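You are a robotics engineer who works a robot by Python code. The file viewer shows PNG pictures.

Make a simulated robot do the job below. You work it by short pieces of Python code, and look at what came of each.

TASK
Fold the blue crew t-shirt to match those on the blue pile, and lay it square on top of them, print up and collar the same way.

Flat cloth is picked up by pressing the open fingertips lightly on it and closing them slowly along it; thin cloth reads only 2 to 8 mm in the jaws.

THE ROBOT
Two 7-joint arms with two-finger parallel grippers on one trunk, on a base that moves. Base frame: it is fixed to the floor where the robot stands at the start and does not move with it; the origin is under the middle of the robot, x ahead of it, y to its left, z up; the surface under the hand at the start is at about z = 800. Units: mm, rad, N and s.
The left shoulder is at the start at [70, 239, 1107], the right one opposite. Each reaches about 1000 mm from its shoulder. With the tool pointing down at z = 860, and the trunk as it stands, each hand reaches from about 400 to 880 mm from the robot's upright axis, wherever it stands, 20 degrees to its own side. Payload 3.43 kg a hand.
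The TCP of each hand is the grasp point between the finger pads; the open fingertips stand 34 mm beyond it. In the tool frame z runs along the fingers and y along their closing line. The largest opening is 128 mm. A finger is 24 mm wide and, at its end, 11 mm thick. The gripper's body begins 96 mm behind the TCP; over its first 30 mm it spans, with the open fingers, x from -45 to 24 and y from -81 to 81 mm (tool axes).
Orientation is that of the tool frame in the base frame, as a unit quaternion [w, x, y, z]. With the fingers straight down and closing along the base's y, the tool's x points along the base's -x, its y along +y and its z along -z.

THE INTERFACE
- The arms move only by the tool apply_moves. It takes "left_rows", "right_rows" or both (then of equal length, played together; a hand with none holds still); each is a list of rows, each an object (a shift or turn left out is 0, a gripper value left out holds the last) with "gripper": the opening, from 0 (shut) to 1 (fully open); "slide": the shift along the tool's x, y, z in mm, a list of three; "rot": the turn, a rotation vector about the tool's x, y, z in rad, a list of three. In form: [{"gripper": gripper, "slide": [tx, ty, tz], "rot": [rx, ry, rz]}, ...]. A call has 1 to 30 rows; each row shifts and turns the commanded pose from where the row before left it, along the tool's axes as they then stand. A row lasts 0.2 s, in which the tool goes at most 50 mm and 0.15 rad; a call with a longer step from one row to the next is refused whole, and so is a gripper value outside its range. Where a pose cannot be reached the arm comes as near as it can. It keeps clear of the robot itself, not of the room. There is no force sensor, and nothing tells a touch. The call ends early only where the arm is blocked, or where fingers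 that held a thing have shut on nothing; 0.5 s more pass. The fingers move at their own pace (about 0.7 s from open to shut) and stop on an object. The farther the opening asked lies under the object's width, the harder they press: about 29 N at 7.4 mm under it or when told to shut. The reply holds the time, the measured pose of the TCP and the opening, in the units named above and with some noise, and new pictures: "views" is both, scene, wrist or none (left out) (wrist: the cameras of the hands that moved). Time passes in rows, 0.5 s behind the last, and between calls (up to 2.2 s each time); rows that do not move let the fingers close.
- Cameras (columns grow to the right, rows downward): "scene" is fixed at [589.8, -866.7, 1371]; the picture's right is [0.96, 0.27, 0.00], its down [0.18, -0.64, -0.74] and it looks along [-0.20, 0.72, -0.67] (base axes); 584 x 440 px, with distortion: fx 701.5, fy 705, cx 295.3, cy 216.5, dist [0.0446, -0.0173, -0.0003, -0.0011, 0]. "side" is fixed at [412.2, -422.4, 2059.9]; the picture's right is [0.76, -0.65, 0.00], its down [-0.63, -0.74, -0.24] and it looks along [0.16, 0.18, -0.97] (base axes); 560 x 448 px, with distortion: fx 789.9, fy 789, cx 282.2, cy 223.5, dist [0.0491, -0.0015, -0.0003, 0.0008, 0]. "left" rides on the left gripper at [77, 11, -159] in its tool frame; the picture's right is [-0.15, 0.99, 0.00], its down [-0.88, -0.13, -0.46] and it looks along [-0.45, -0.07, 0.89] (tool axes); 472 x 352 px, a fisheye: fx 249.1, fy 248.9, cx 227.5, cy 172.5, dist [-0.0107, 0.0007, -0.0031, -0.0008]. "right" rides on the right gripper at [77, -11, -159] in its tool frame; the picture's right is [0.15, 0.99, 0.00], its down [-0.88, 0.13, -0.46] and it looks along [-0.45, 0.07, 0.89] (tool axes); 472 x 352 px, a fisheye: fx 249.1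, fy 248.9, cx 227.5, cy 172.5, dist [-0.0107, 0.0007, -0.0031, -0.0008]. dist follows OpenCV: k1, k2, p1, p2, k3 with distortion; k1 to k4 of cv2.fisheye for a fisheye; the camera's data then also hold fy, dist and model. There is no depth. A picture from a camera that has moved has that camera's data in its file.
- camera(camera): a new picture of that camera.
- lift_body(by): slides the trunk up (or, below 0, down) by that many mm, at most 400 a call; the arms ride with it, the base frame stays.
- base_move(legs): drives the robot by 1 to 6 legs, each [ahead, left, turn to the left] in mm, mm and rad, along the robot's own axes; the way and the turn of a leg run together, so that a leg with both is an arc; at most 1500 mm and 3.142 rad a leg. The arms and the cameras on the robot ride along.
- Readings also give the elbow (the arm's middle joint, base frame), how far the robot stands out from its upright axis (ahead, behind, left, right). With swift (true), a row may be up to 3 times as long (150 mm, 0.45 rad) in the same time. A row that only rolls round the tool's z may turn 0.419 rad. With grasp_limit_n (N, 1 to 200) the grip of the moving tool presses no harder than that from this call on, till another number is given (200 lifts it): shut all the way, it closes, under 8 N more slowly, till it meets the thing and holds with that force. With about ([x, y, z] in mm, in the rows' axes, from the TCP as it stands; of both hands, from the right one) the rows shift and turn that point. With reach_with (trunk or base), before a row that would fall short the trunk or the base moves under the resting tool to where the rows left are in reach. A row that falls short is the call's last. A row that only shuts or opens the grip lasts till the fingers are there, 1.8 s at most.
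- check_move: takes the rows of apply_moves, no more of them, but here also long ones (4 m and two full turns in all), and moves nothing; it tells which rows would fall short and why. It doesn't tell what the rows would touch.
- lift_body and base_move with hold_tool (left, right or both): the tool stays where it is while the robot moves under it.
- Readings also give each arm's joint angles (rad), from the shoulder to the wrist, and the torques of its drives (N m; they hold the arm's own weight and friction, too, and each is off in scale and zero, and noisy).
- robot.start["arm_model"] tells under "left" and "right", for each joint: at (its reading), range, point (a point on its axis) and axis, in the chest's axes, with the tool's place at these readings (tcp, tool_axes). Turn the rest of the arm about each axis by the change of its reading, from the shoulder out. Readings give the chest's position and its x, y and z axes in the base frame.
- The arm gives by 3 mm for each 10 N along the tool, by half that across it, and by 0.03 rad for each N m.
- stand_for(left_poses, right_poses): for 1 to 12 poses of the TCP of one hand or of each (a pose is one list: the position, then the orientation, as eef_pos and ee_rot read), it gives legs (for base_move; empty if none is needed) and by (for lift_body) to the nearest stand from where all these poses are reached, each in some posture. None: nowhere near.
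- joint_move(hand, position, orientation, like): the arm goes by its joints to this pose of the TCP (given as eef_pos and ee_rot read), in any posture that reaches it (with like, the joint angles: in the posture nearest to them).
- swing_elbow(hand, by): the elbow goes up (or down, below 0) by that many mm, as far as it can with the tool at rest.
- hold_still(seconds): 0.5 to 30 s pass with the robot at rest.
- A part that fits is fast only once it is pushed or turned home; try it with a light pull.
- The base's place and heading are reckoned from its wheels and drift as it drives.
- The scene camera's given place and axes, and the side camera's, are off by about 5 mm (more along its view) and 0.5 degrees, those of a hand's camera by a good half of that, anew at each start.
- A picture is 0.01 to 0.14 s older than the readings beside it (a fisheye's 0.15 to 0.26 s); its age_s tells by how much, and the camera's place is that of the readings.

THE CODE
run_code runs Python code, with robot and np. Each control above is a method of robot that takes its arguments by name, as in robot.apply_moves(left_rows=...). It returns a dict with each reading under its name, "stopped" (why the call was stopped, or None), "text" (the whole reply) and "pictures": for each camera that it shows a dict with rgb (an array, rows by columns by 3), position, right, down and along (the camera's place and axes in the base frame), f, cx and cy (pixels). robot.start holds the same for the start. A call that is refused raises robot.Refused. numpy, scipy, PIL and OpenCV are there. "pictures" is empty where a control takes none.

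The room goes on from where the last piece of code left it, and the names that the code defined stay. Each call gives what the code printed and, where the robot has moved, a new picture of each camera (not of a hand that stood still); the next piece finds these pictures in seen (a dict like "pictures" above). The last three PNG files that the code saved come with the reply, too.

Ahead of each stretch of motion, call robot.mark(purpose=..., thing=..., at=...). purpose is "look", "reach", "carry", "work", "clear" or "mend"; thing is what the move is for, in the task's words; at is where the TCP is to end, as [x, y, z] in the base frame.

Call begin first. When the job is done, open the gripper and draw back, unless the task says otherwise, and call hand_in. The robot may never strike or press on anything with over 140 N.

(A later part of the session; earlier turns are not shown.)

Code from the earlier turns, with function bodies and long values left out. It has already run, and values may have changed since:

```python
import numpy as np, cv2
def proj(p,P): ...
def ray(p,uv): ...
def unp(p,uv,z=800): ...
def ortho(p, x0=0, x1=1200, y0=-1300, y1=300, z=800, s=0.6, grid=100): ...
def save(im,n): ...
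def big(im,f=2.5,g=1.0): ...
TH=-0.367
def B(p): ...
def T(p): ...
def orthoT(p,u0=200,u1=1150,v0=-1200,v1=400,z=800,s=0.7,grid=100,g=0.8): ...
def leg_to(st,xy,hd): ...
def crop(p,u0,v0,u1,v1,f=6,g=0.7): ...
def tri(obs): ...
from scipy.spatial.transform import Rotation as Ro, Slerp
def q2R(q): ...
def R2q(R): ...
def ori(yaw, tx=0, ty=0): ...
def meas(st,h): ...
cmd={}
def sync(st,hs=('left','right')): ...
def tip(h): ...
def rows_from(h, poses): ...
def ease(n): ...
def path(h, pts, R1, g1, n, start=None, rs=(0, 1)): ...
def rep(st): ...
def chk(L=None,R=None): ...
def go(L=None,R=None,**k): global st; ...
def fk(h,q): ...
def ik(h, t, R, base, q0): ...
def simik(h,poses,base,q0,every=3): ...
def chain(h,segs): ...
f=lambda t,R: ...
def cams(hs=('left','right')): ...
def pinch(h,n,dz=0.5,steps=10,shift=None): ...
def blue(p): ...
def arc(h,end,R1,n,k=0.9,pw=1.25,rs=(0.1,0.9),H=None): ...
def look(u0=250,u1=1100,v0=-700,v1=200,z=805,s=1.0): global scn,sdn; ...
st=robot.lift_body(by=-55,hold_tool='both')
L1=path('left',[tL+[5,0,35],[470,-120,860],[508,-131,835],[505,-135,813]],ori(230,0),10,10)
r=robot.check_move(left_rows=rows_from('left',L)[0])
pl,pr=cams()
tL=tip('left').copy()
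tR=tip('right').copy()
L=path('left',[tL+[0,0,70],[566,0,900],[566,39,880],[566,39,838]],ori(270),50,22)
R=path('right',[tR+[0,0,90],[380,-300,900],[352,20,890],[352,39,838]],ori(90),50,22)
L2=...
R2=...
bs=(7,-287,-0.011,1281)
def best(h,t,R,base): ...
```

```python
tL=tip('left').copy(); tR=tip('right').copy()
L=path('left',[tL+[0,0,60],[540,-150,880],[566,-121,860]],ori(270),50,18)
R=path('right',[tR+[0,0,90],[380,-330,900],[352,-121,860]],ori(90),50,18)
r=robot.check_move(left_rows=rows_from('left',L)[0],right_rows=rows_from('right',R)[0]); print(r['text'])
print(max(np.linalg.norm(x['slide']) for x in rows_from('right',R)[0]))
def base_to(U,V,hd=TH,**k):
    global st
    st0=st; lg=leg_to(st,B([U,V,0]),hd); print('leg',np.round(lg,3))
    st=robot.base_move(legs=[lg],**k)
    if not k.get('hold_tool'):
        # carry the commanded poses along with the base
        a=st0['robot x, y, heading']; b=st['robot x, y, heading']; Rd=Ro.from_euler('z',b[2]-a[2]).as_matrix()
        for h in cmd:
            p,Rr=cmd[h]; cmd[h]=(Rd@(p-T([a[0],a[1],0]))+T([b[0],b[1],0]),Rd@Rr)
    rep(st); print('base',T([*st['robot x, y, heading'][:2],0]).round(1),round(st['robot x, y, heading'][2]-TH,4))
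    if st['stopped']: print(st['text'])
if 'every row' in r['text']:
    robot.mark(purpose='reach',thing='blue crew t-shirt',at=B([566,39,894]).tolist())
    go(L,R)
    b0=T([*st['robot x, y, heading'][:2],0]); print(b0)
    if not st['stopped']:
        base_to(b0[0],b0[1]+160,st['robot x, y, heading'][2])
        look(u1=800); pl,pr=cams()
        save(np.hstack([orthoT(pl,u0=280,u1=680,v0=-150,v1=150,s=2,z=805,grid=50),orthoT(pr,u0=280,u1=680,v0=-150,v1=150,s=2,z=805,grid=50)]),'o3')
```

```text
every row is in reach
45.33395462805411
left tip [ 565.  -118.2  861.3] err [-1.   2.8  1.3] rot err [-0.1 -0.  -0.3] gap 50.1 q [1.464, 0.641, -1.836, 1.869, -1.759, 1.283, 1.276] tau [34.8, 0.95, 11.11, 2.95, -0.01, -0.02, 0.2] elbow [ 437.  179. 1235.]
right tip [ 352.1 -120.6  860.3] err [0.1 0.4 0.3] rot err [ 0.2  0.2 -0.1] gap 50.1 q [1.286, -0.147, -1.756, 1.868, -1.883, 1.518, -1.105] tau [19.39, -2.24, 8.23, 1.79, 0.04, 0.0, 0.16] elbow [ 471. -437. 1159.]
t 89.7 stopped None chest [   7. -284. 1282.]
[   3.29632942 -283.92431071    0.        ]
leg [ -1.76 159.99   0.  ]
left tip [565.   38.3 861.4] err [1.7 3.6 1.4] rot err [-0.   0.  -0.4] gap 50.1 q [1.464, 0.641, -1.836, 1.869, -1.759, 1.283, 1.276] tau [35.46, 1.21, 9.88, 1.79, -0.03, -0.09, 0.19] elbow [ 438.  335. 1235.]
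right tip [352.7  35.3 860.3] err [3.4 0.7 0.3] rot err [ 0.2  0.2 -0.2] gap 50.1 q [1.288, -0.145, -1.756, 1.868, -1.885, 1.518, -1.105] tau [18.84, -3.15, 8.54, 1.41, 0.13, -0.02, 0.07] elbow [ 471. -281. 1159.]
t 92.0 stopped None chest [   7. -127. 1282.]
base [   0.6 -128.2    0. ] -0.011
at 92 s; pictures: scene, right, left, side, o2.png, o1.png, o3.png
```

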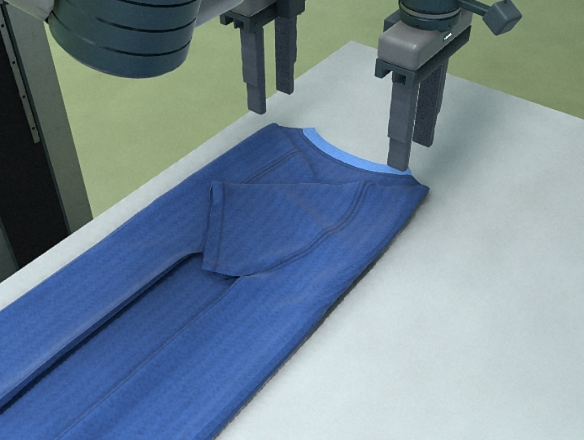

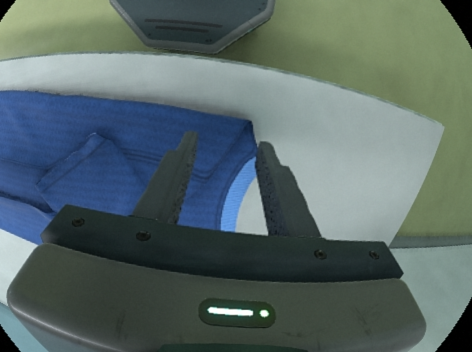

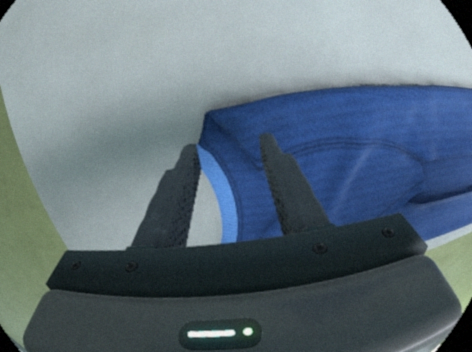

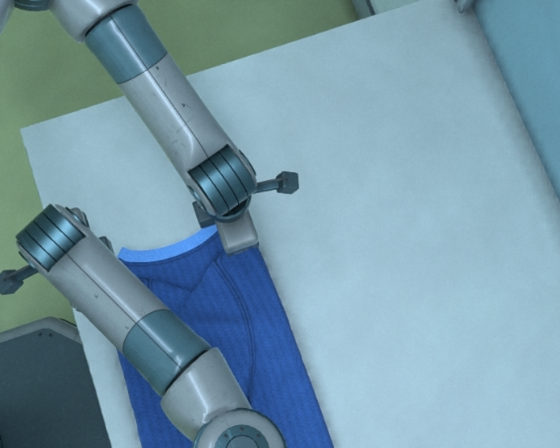

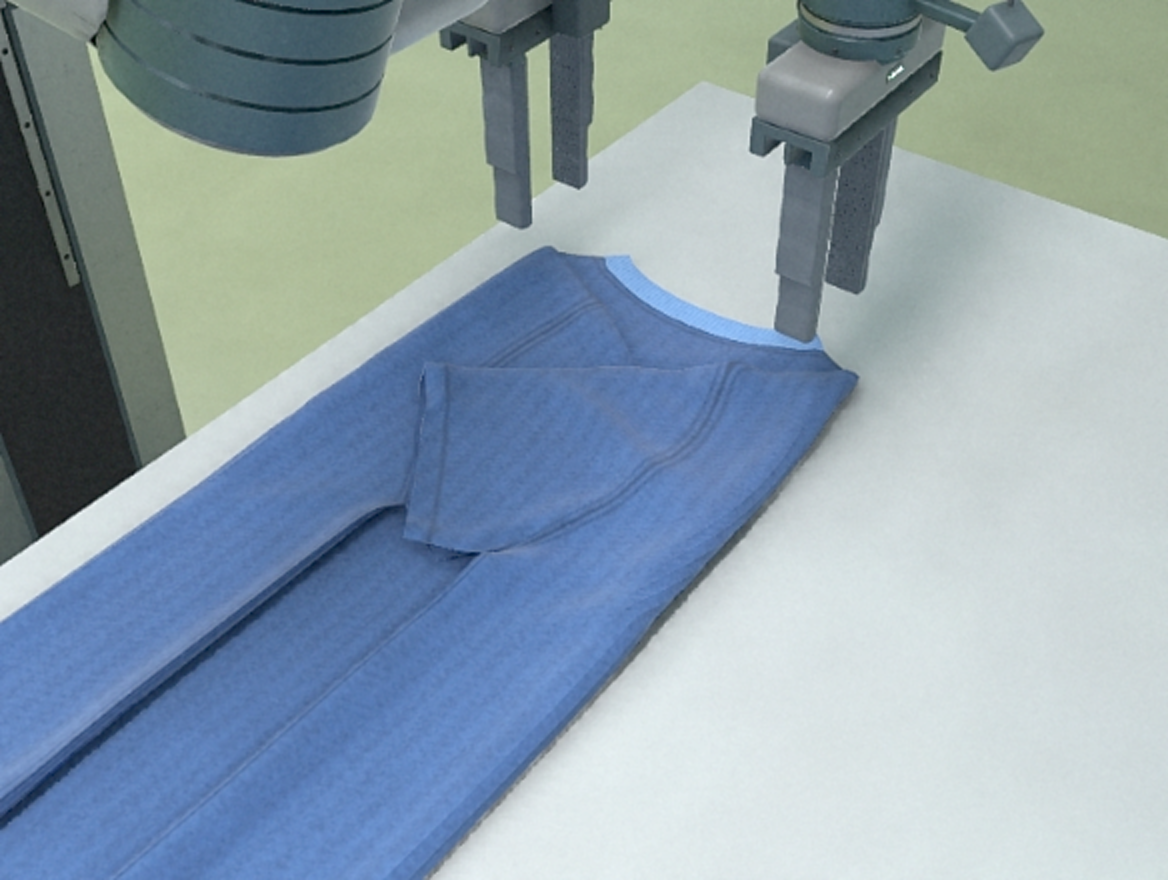

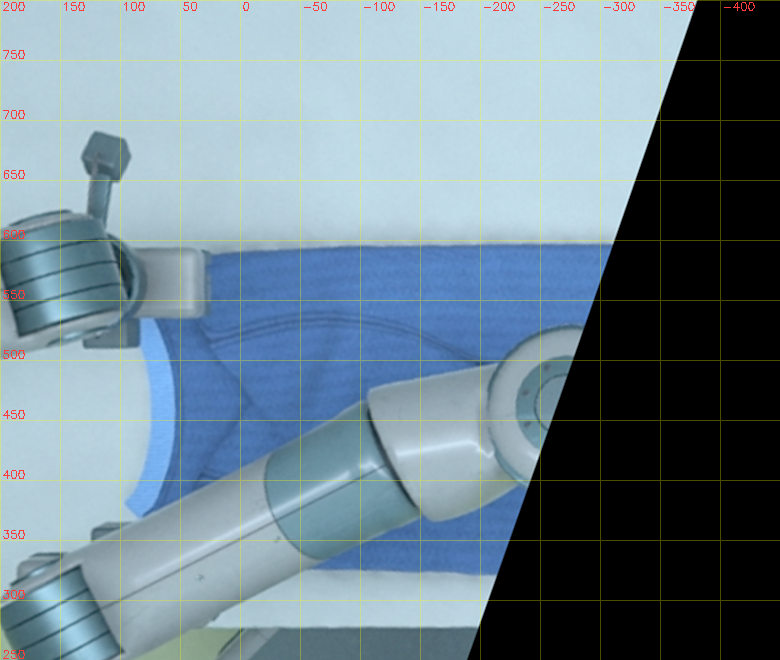

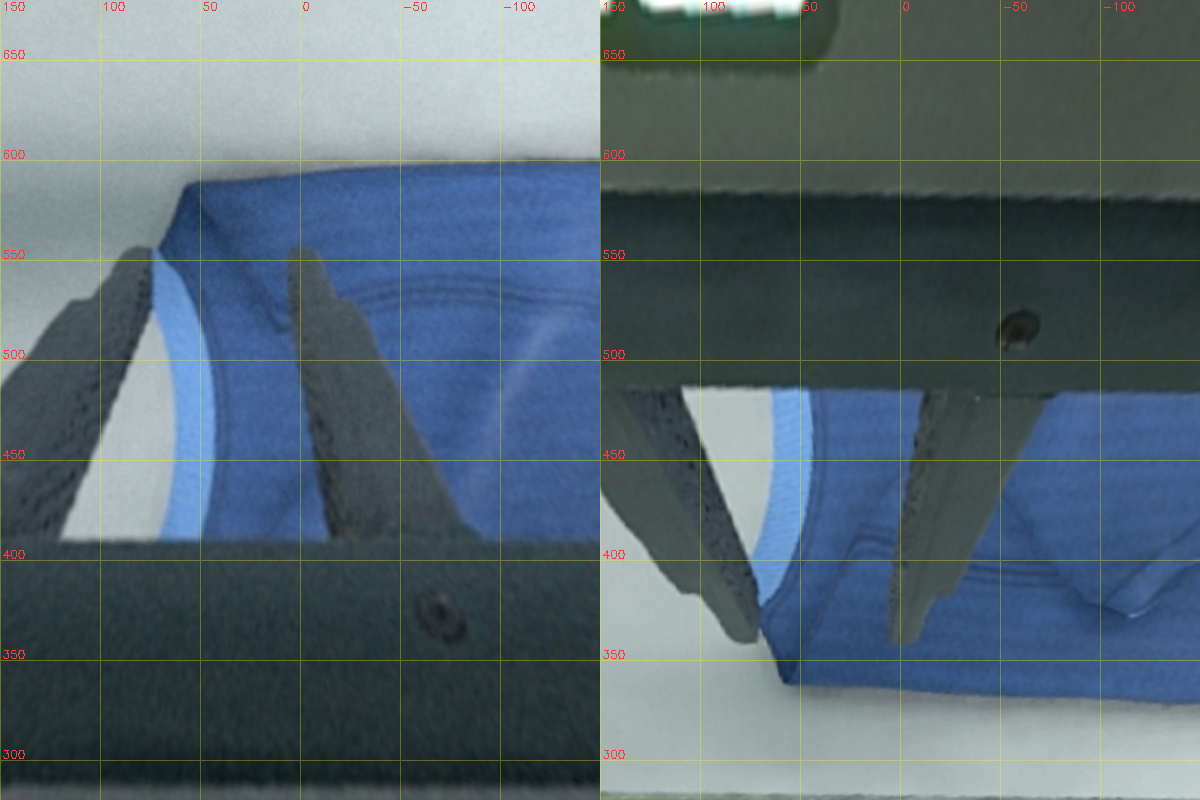

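```python
sync(st)
L=path('left',[[573,29,830],[573,29,812],[573,29,802.3]],ori(270),42,8); R=path('right',[[353,31,830],[353,31,812],[353,31,802.3]],ori(90),42,8)
chk(L,R)
robot.mark(purpose='reach',thing='blue crew t-shirt',at=B([573,12,838]).tolist())
go(L,R)
pl,pr=cams(); a=np.hstack([crop(pl,150,90,310,220,3.7),crop(pr,150,90,310,220,3.7)])
okL=meas(st,'left')[0][2]-34; okR=meas(st,'right')[0][2]-34
if abs(okL-804.7)<1.5 and abs(okR-804.7)<1.5:
    go(pinch('left',(0,-1),dz=0.0,steps=8,shift=17),pinch('right',(0,-1),dz=0.0,steps=8,shift=17))
    pl,pr=cams(); a=np.vstack([a,np.hstack([crop(pl,150,90,310,220,3.7),crop(pr,150,90,310,220,3.7)])])
look(u1=800); save(a,'o3')
```

```text
left_rows max step 11.4 0.001
right_rows max step 10.7 0.001
every row is in reach
left tip [573.4  28.5 803.9] err [ 0.4 -0.5  1.6] rot err [-0.5 -0.1  0.2] gap 39.8 q [1.368, 0.592, -1.852, 1.765, -1.827, 1.216, 1.26] tau [32.1, 2.49, 8.32, 2.32, 0.09, 0.21, 0.28] elbow [ 441.  318. 1198.]
right tip [352.5  31.4 804.3] err [-0.5  0.4  2. ] rot err [-0.2  0.1 -0.1] gap 42.0 q [1.216, -0.138, -1.84, 1.805, -1.967, 1.454, -1.14] tau [16.93, -2.98, 5.66, 1.62, 0.19, -0.12, 0.1] elbow [ 461. -285. 1128.]
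t 94.4 stopped None chest [   6. -127. 1282.]
left tip [573.2  13.2 804.4] err [0.2 1.2 2.1] rot err [-0.2  0.1  0.3] gap 6.4 q [1.367, 0.559, -1.845, 1.752, -1.826, 1.229, 1.279] tau [32.29, -0.75, 8.32, 3.27, -0.12, -0.47, 0.29] elbow [ 448.  305. 1196.]
right tip [353.3  15.1 804.5] err [0.3 1.1 2.2] rot err [-0.1 -0.2 -0.2] gap 5.9 q [1.222, -0.103, -1.848, 1.852, -1.979, 1.454, -1.124] tau [17.63, -1.42, 5.83, 1.58, 0.38, 0.2, 0.04] elbow [ 464. -299. 1129.]
t 96.6 stopped None chest [   6. -127. 1282.]
at 97 s; pictures: scene, right, left, side, o2.png, o1.png, o3.png
```

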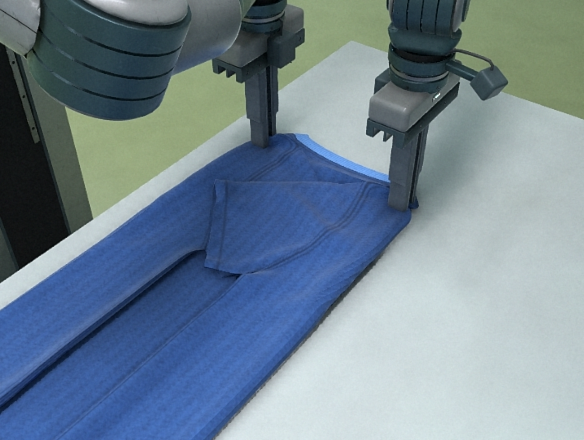

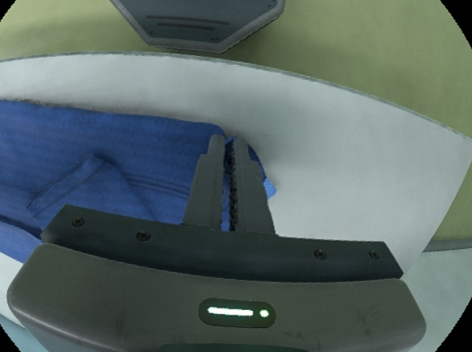

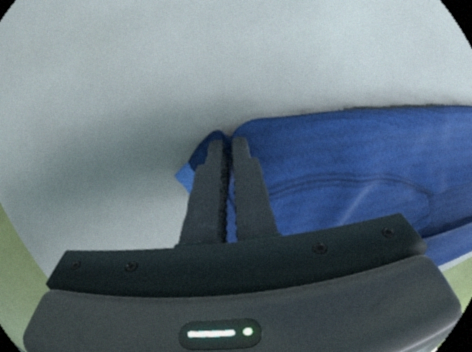

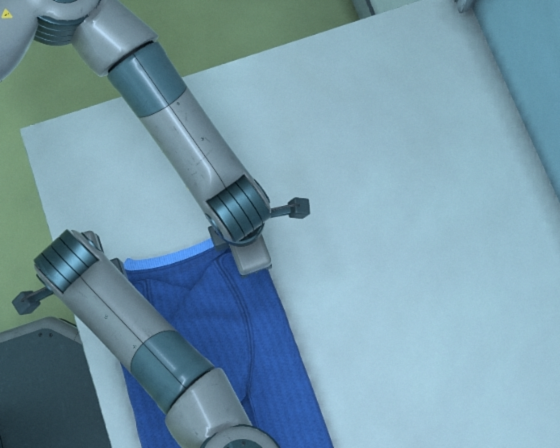

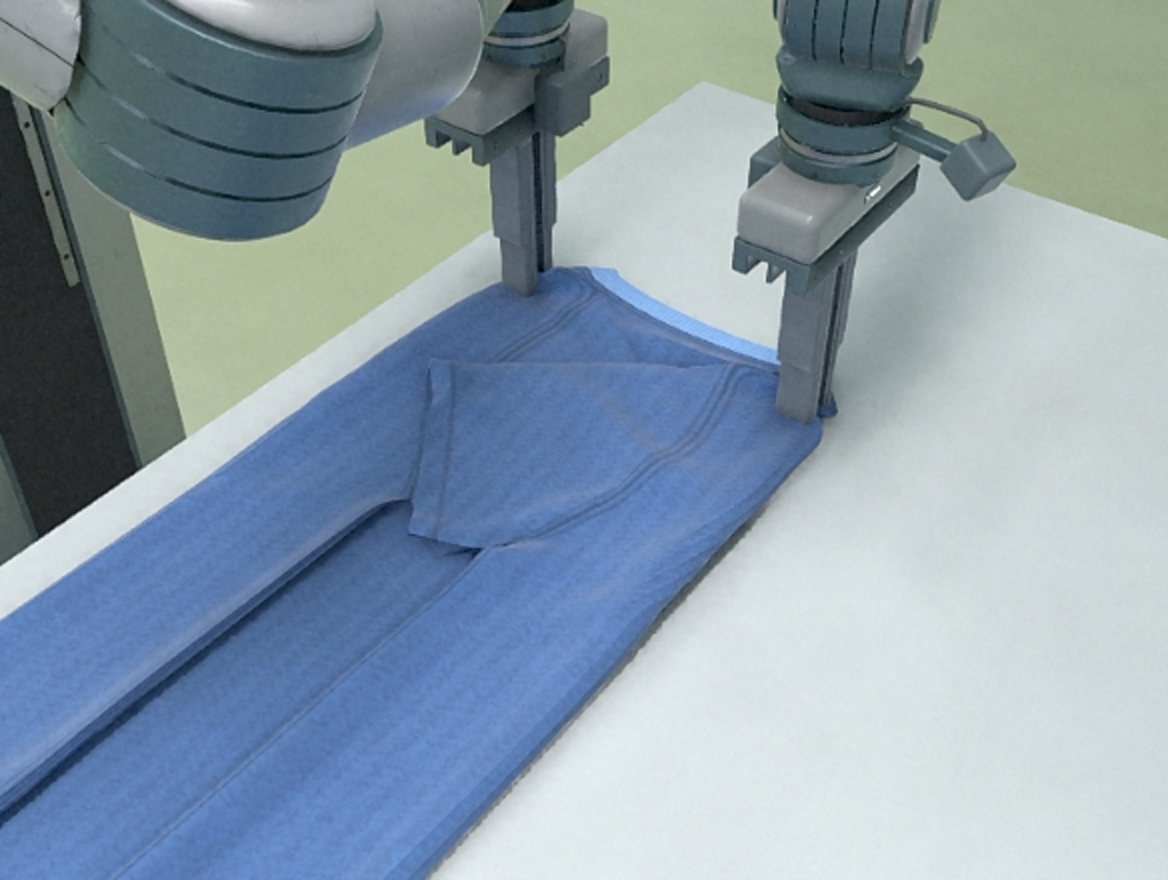

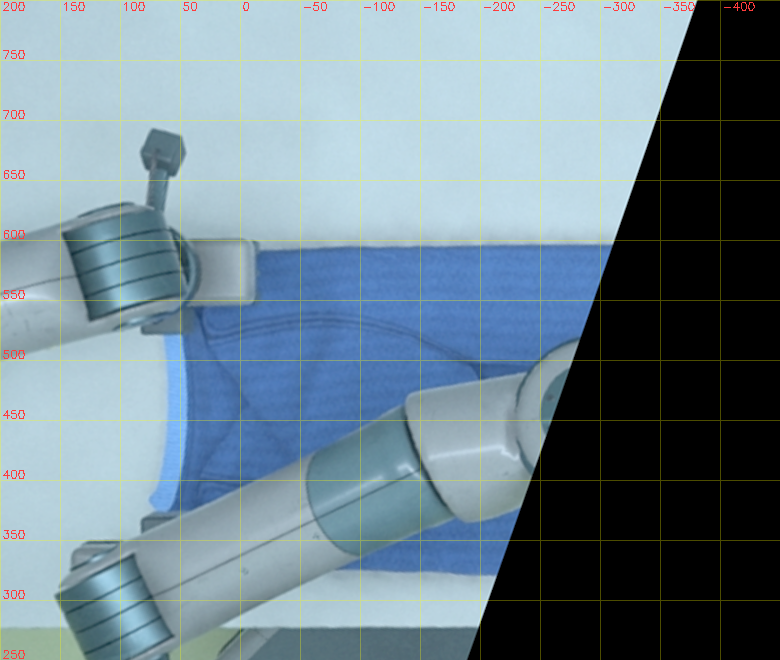

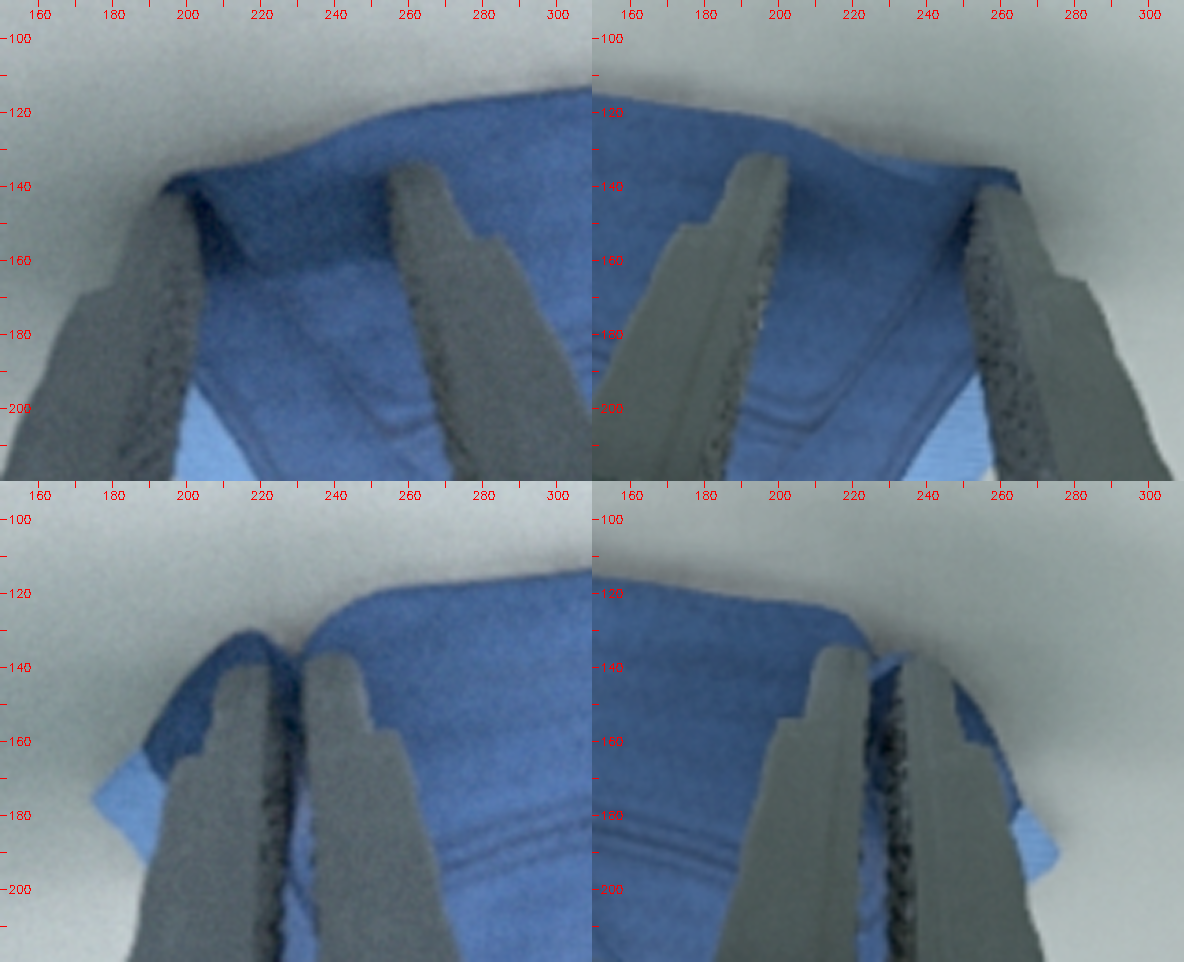

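```python
def bez(C,n,e=None):
    C=np.array(C,float); out=[]
    for t in (ease(n) if e is None else e):
        c=C.copy()
        while len(c)>1: c=c[:-1]*(1-t)+c[1:]*t
        out.append(c[0])
    return np.array(out)
def resample(P,n):
    d=np.r_[0,np.cumsum(np.linalg.norm(np.diff(P,axis=0),axis=1))]; e=ease(n)*d[-1]
    return np.stack([np.interp(e,d,P[:,k]) for k in range(P.shape[1])],1)
tt=np.linspace(0,1,60)
prof=np.vstack([bez([[13,802.3],[10,870],[-170,1075],[-262,1078]],0,tt),bez([[-262,1078],[-290,1078],[-305,1060],[-325,1040]],0,tt)[1:]])
pp=resample(prof,22)
def both(pp,U0,U1,tl0=0,tl1=0,g=0,dV=(0,0)):
    L=[];R=[]; n=len(pp); e=ease(n)
    for i,(v,z) in enumerate(pp):
        k=e[i]; tl=tl0+(tl1-tl0)*k
        L.append((np.array([U0[0]+(U1[0]-U0[0])*k,v+dV[0],z]),ori(270,tl),g)); R.append((np.array([U0[1]+(U1[1]-U0[1])*k,v+dV[1],z]),ori(90,-tl),g))
    return L,R
L,R=both(pp,(573,353),(570,349),dV=(-1,1))
r=robot.check_move(left_rows=rows_from('left',L)[0],right_rows=rows_from('right',R)[0]); print(r['text'])
if 'every row' in r['text']:
    robot.mark(purpose='work',thing='blue crew t-shirt',at=B(L[-1][0]+[0,0,34]).tolist())
    go(L,R)
    look(u1=800); pl,pr=cams(); save(np.hstack([big(pl['rgb'],1.6,0.7),big(pr['rgb'],1.6,0.7)]),'o3')
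```

```text
right hand would fall short: row 18, 19, 20, 21 (row 18: joint 4 at its end (1 is at the shoulder); short by 22.0 mm and 0.0 rad; the last pose is in reach with the trunk moved by -100.0 mm; with reach_with the robot looks for a place from which the rows are in reach)
at 97 s; pictures: scene, side
```

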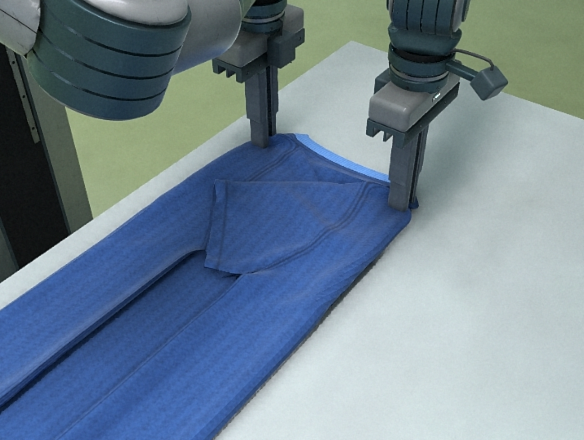

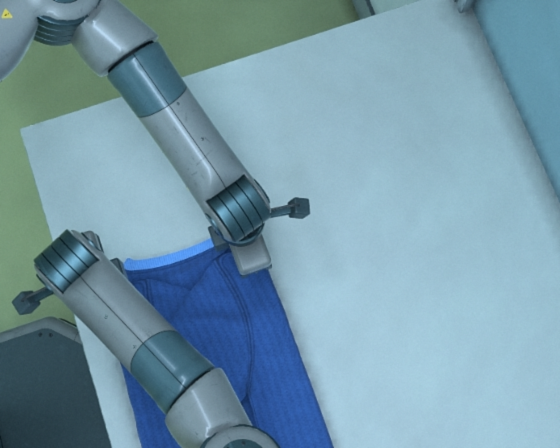

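```python
def both(pp,U0,U1,tl=(0,0),ty=(0,0),g=0,dV=(0,0)):
    L=[];R=[]; n=len(pp); e=ease(n)
    for i,(v,z) in enumerate(pp):
        k=e[i]; a=tl[0]+(tl[1]-tl[0])*k; b=ty[0]+(ty[1]-ty[0])*k
        L.append((np.array([U0[0]+(U1[0]-U0[0])*k,v+dV[0],z]),ori(270,a,-b),g)); R.append((np.array([U0[1]+(U1[1]-U0[1])*k,v+dV[1],z]),ori(90,-a,b),g))
    return L,R
L,R=both(pp,(573,353),(570,350),ty=(0,10),dV=(-1,1))
r=robot.check_move(left_rows=rows_from('left',L)[0],right_rows=rows_from('right',R)[0]); print(r['text'])
if 'every row' in r['text']:
    robot.mark(purpose='work',thing='blue crew t-shirt',at=B(L[-1][0]+[0,0,34]).tolist())
    go(L,R)
    look(u1=800); pl,pr=cams(); save(np.hstack([big(pl['rgb'],1.6,0.7),big(pr['rgb'],1.6,0.7)]),'o3')
```

```text
every row is in reach
left tip [ 570.3 -326.9 1040.5] err [ 0.3 -0.9  0.5] rot err [0.  0.  0.4] gap 5.0 q [1.653, -0.195, -1.614, 1.08, -1.307, 1.604, 1.295] tau [40.54, 1.87, 9.73, 0.4, 0.15, 0.06, 0.36] elbow [ 486.  -11. 1311.]
right tip [ 350.5 -324.2 1040. ] err [ 0.5 -0.2  0. ] rot err [0.  0.1 0.2] gap 4.5 q [1.51, 0.798, -1.388, 2.461, -1.316, 1.677, -1.475] tau [16.75, 1.76, 6.16, -1.2, 0.36, -0.07, 0.07] elbow [ 387. -657. 1265.]
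t 102.3 stopped None chest [   7. -131. 1278.]
at 103 s; pictures: scene, right, left, side, o2.png, o1.png, o3.png
```

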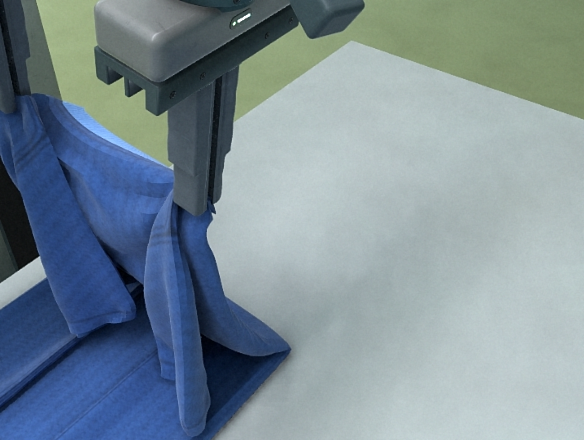

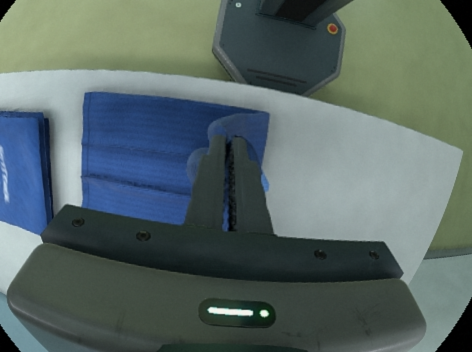

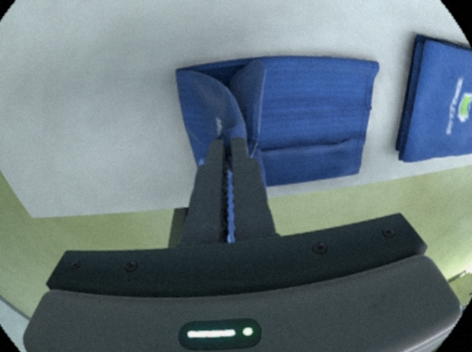

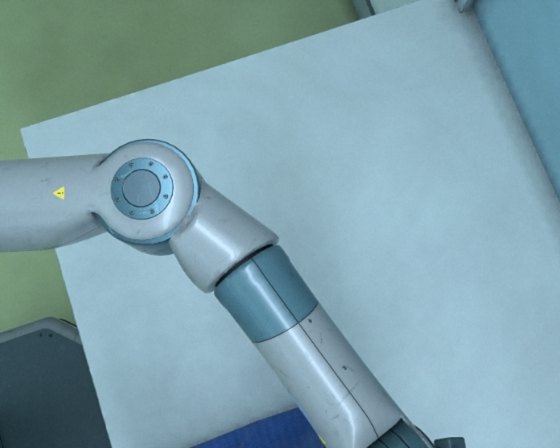

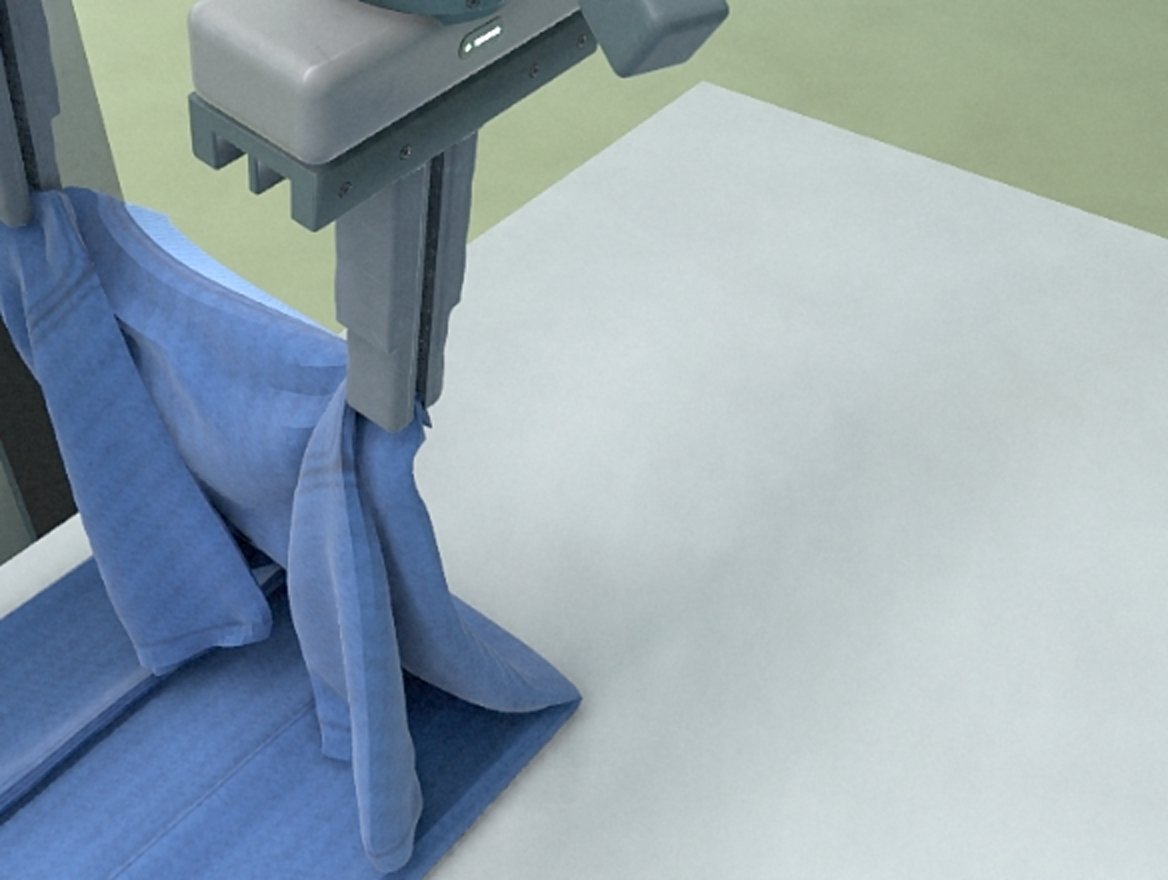

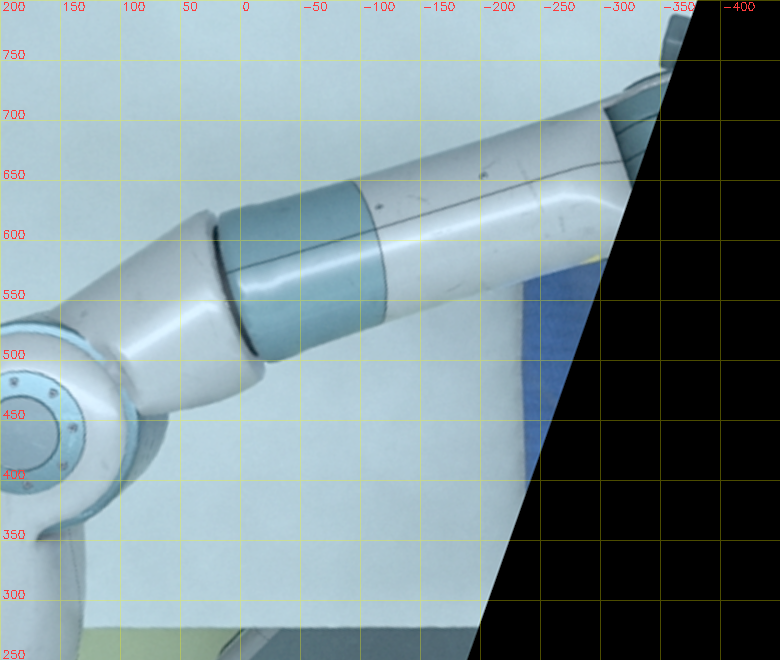

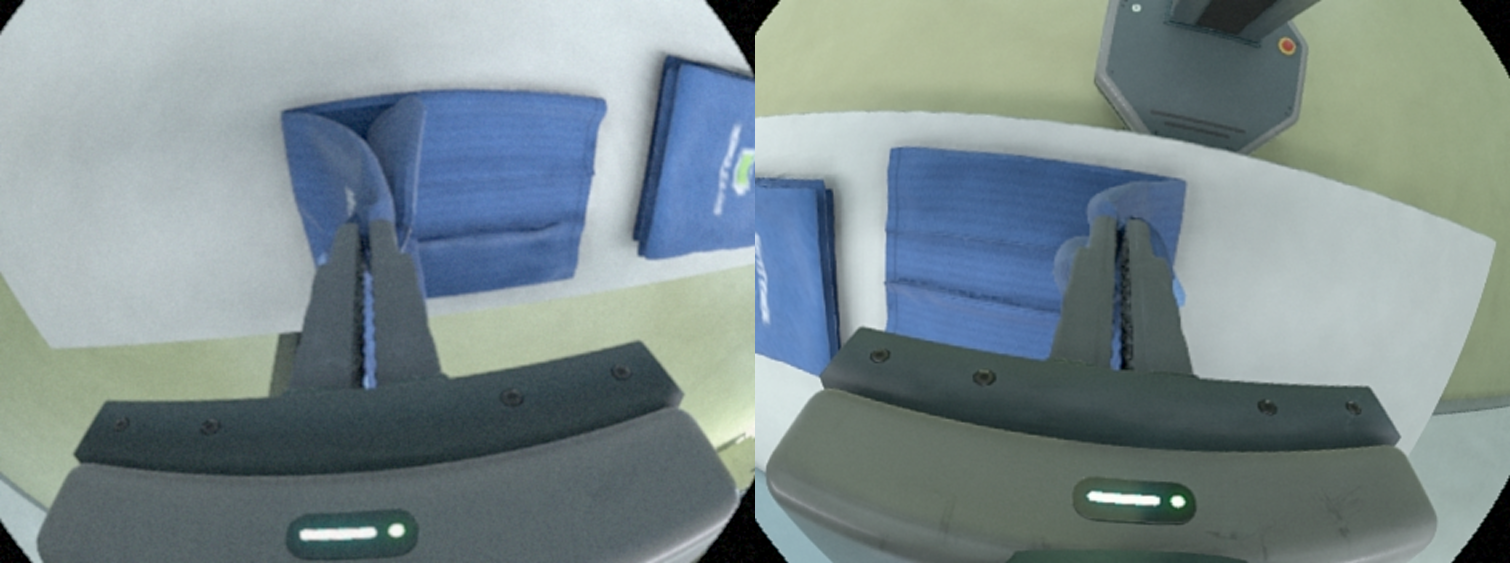

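```python
save(np.hstack([crop(pl,160,40,290,200,5),crop(pr,160,80,290,240,5)]),'o1')
save(crop(scn,0,80,310,440,3,0.6),'o2')
save(np.hstack([orthoT(pl,u0=280,u1=680,v0=-700,v1=-200,s=1.3,z=808,grid=50),orthoT(pr,u0=280,u1=680,v0=-700,v1=-200,s=1.3,z=808,grid=50)]),'o3')
print(T(pl['position']),T(pr['position']))
print('far tip',tri([(scn,(196,434)),(pl,(259,59))]))
print('fold corner',tri([(scn,(290,349)),(pl,(176.5,69.5))]))
for n,uv in {'near sleeve outer':(78,335),'near sleeve inner':(134,315),'far cuff corner':(165,379)}.items():
    print(n,[T(unp(scn,uv,z))[0].round(0) for z in (810,830,850)])
```

```text
[ 679.79002862 -338.95134899 1217.5       ] [ 308.11081052 -335.80669803 1243.5       ]
far tip (array([ 598.1, -386.4,  827. ]), [array([0.5, 0.1]), array([0.1, 0.2])])
fold corner (array([ 595.7, -249.9,  799.4]), [array([ 0.1, -0. ]), array([0., 0.])])
near sleeve outer [array([ 419., -369.,  810.]), array([ 435., -377.,  830.]), array([ 451., -385.,  850.])]
near sleeve inner [array([ 445., -318.,  810.]), array([ 460., -328.,  830.]), array([ 475., -338.,  850.])]
far cuff corner [array([ 526., -355.,  810.]), array([ 538., -364.,  830.]), array([ 550., -372.,  850.])]
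at 103 s; pictures: o1.png, o2.png, o3.png
```

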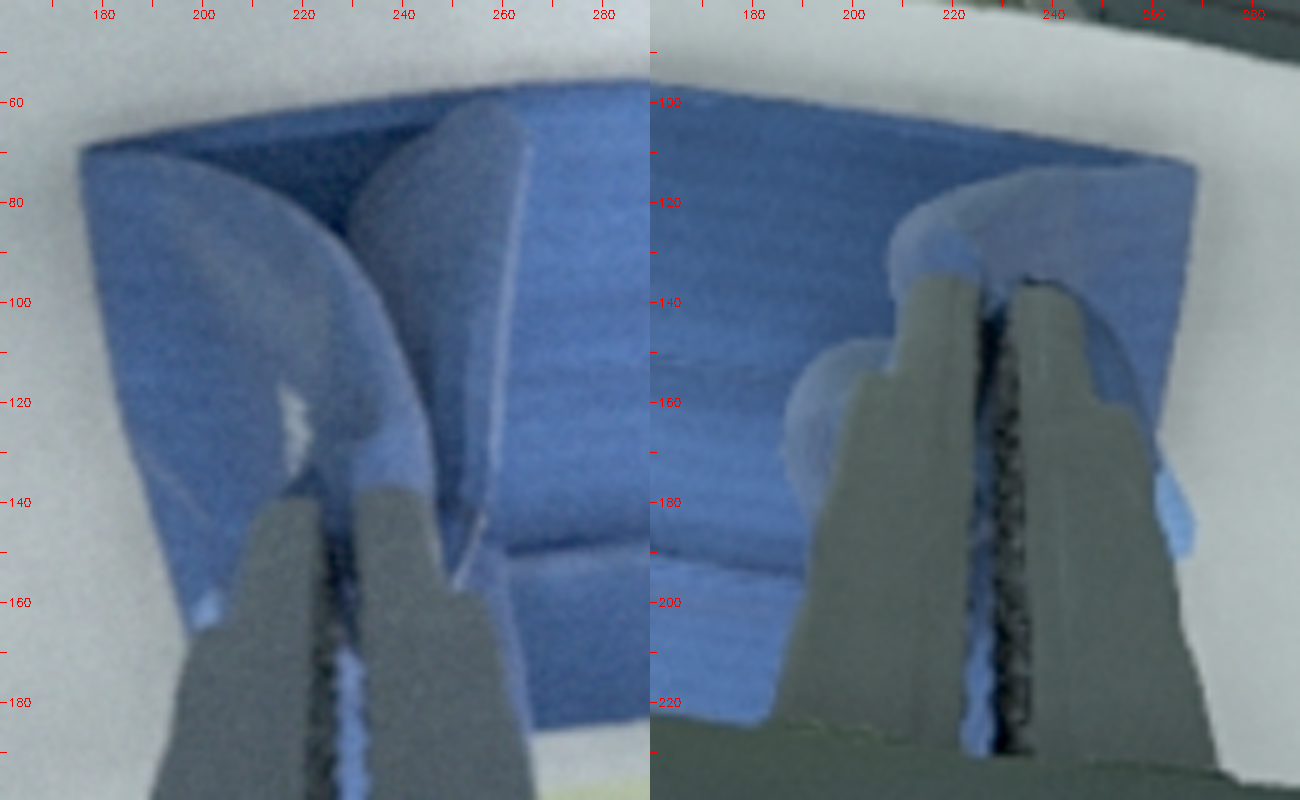

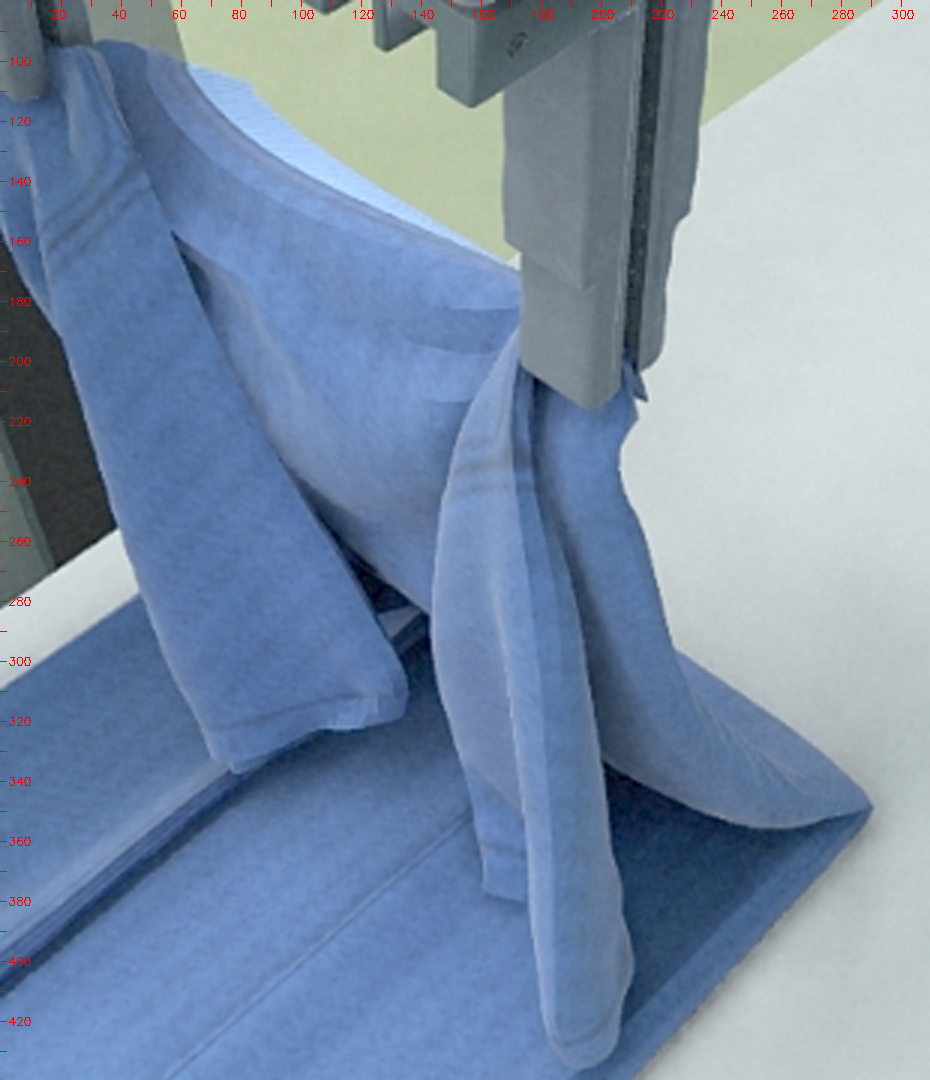

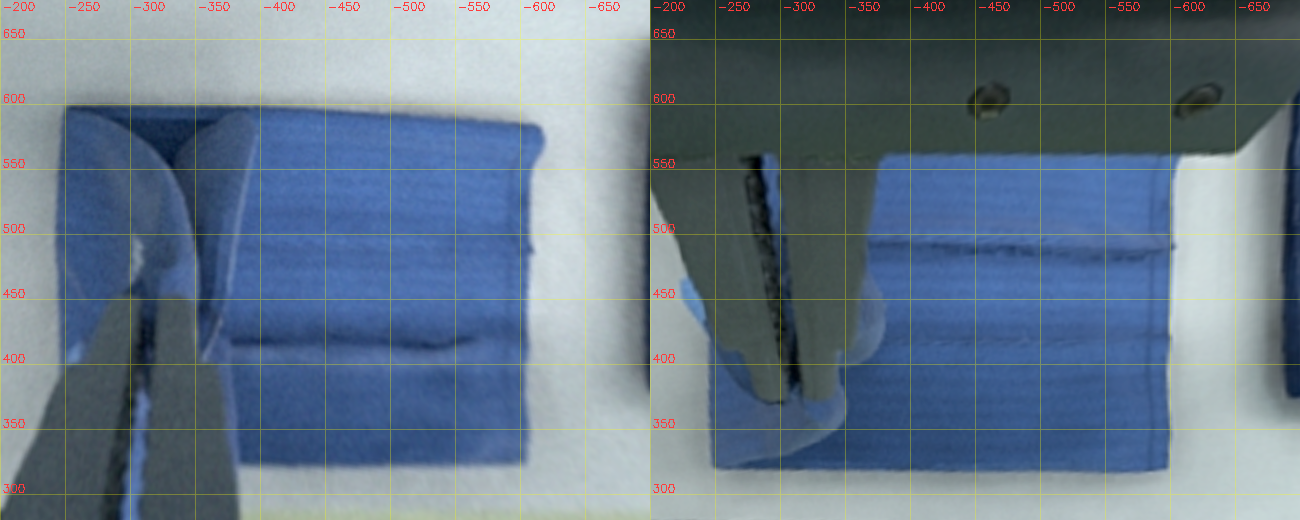

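```python
robot.mark(purpose='work',thing='blue crew t-shirt',at=B(cmd['left'][0]).tolist())
base_to(0,-455,TH-0.008,hold_tool='both')
look(u1=800); pl,pr=cams(); save(crop(scn,0,80,310,440,3,0.6),'o2')
save(np.hstack([orthoT(pl,u0=280,u1=680,v0=-700,v1=-200,s=1.3,z=808,grid=50),orthoT(pr,u0=280,u1=680,v0=-700,v1=-200,s=1.3,z=808,grid=50)]),'o3')
```

```text
leg [   2.552 -326.749    0.003]
left tip [ 567.4 -332.3 1040.8] err [-2.6 -6.3  0.8] rot err [-0.   0.  -0.1] gap 5.0 q [1.669, 0.548, -1.637, 1.733, -1.333, 1.606, 1.194] tau [37.5, -1.11, 11.34, -0.4, 0.19, 0.22, 0.2] elbow [ 455.  -33. 1317.]
right tip [ 347.9 -328.3 1040.5] err [-2.1 -4.3  0.5] rot err [ 0.  -0.2 -0.3] gap 4.5 q [1.545, -0.058, -1.471, 1.937, -1.408, 1.606, -1.148] tau [20.54, 0.37, 8.56, -0.8, 0.36, -0.09, 0.09] elbow [ 491. -650. 1274.]
t 110.2 stopped None chest [   3. -459. 1281.]
base [  -4.9 -464.2    0. ] -0.01
at 111 s; pictures: scene, right, left, side, o1.png, o2.png, o3.png
```

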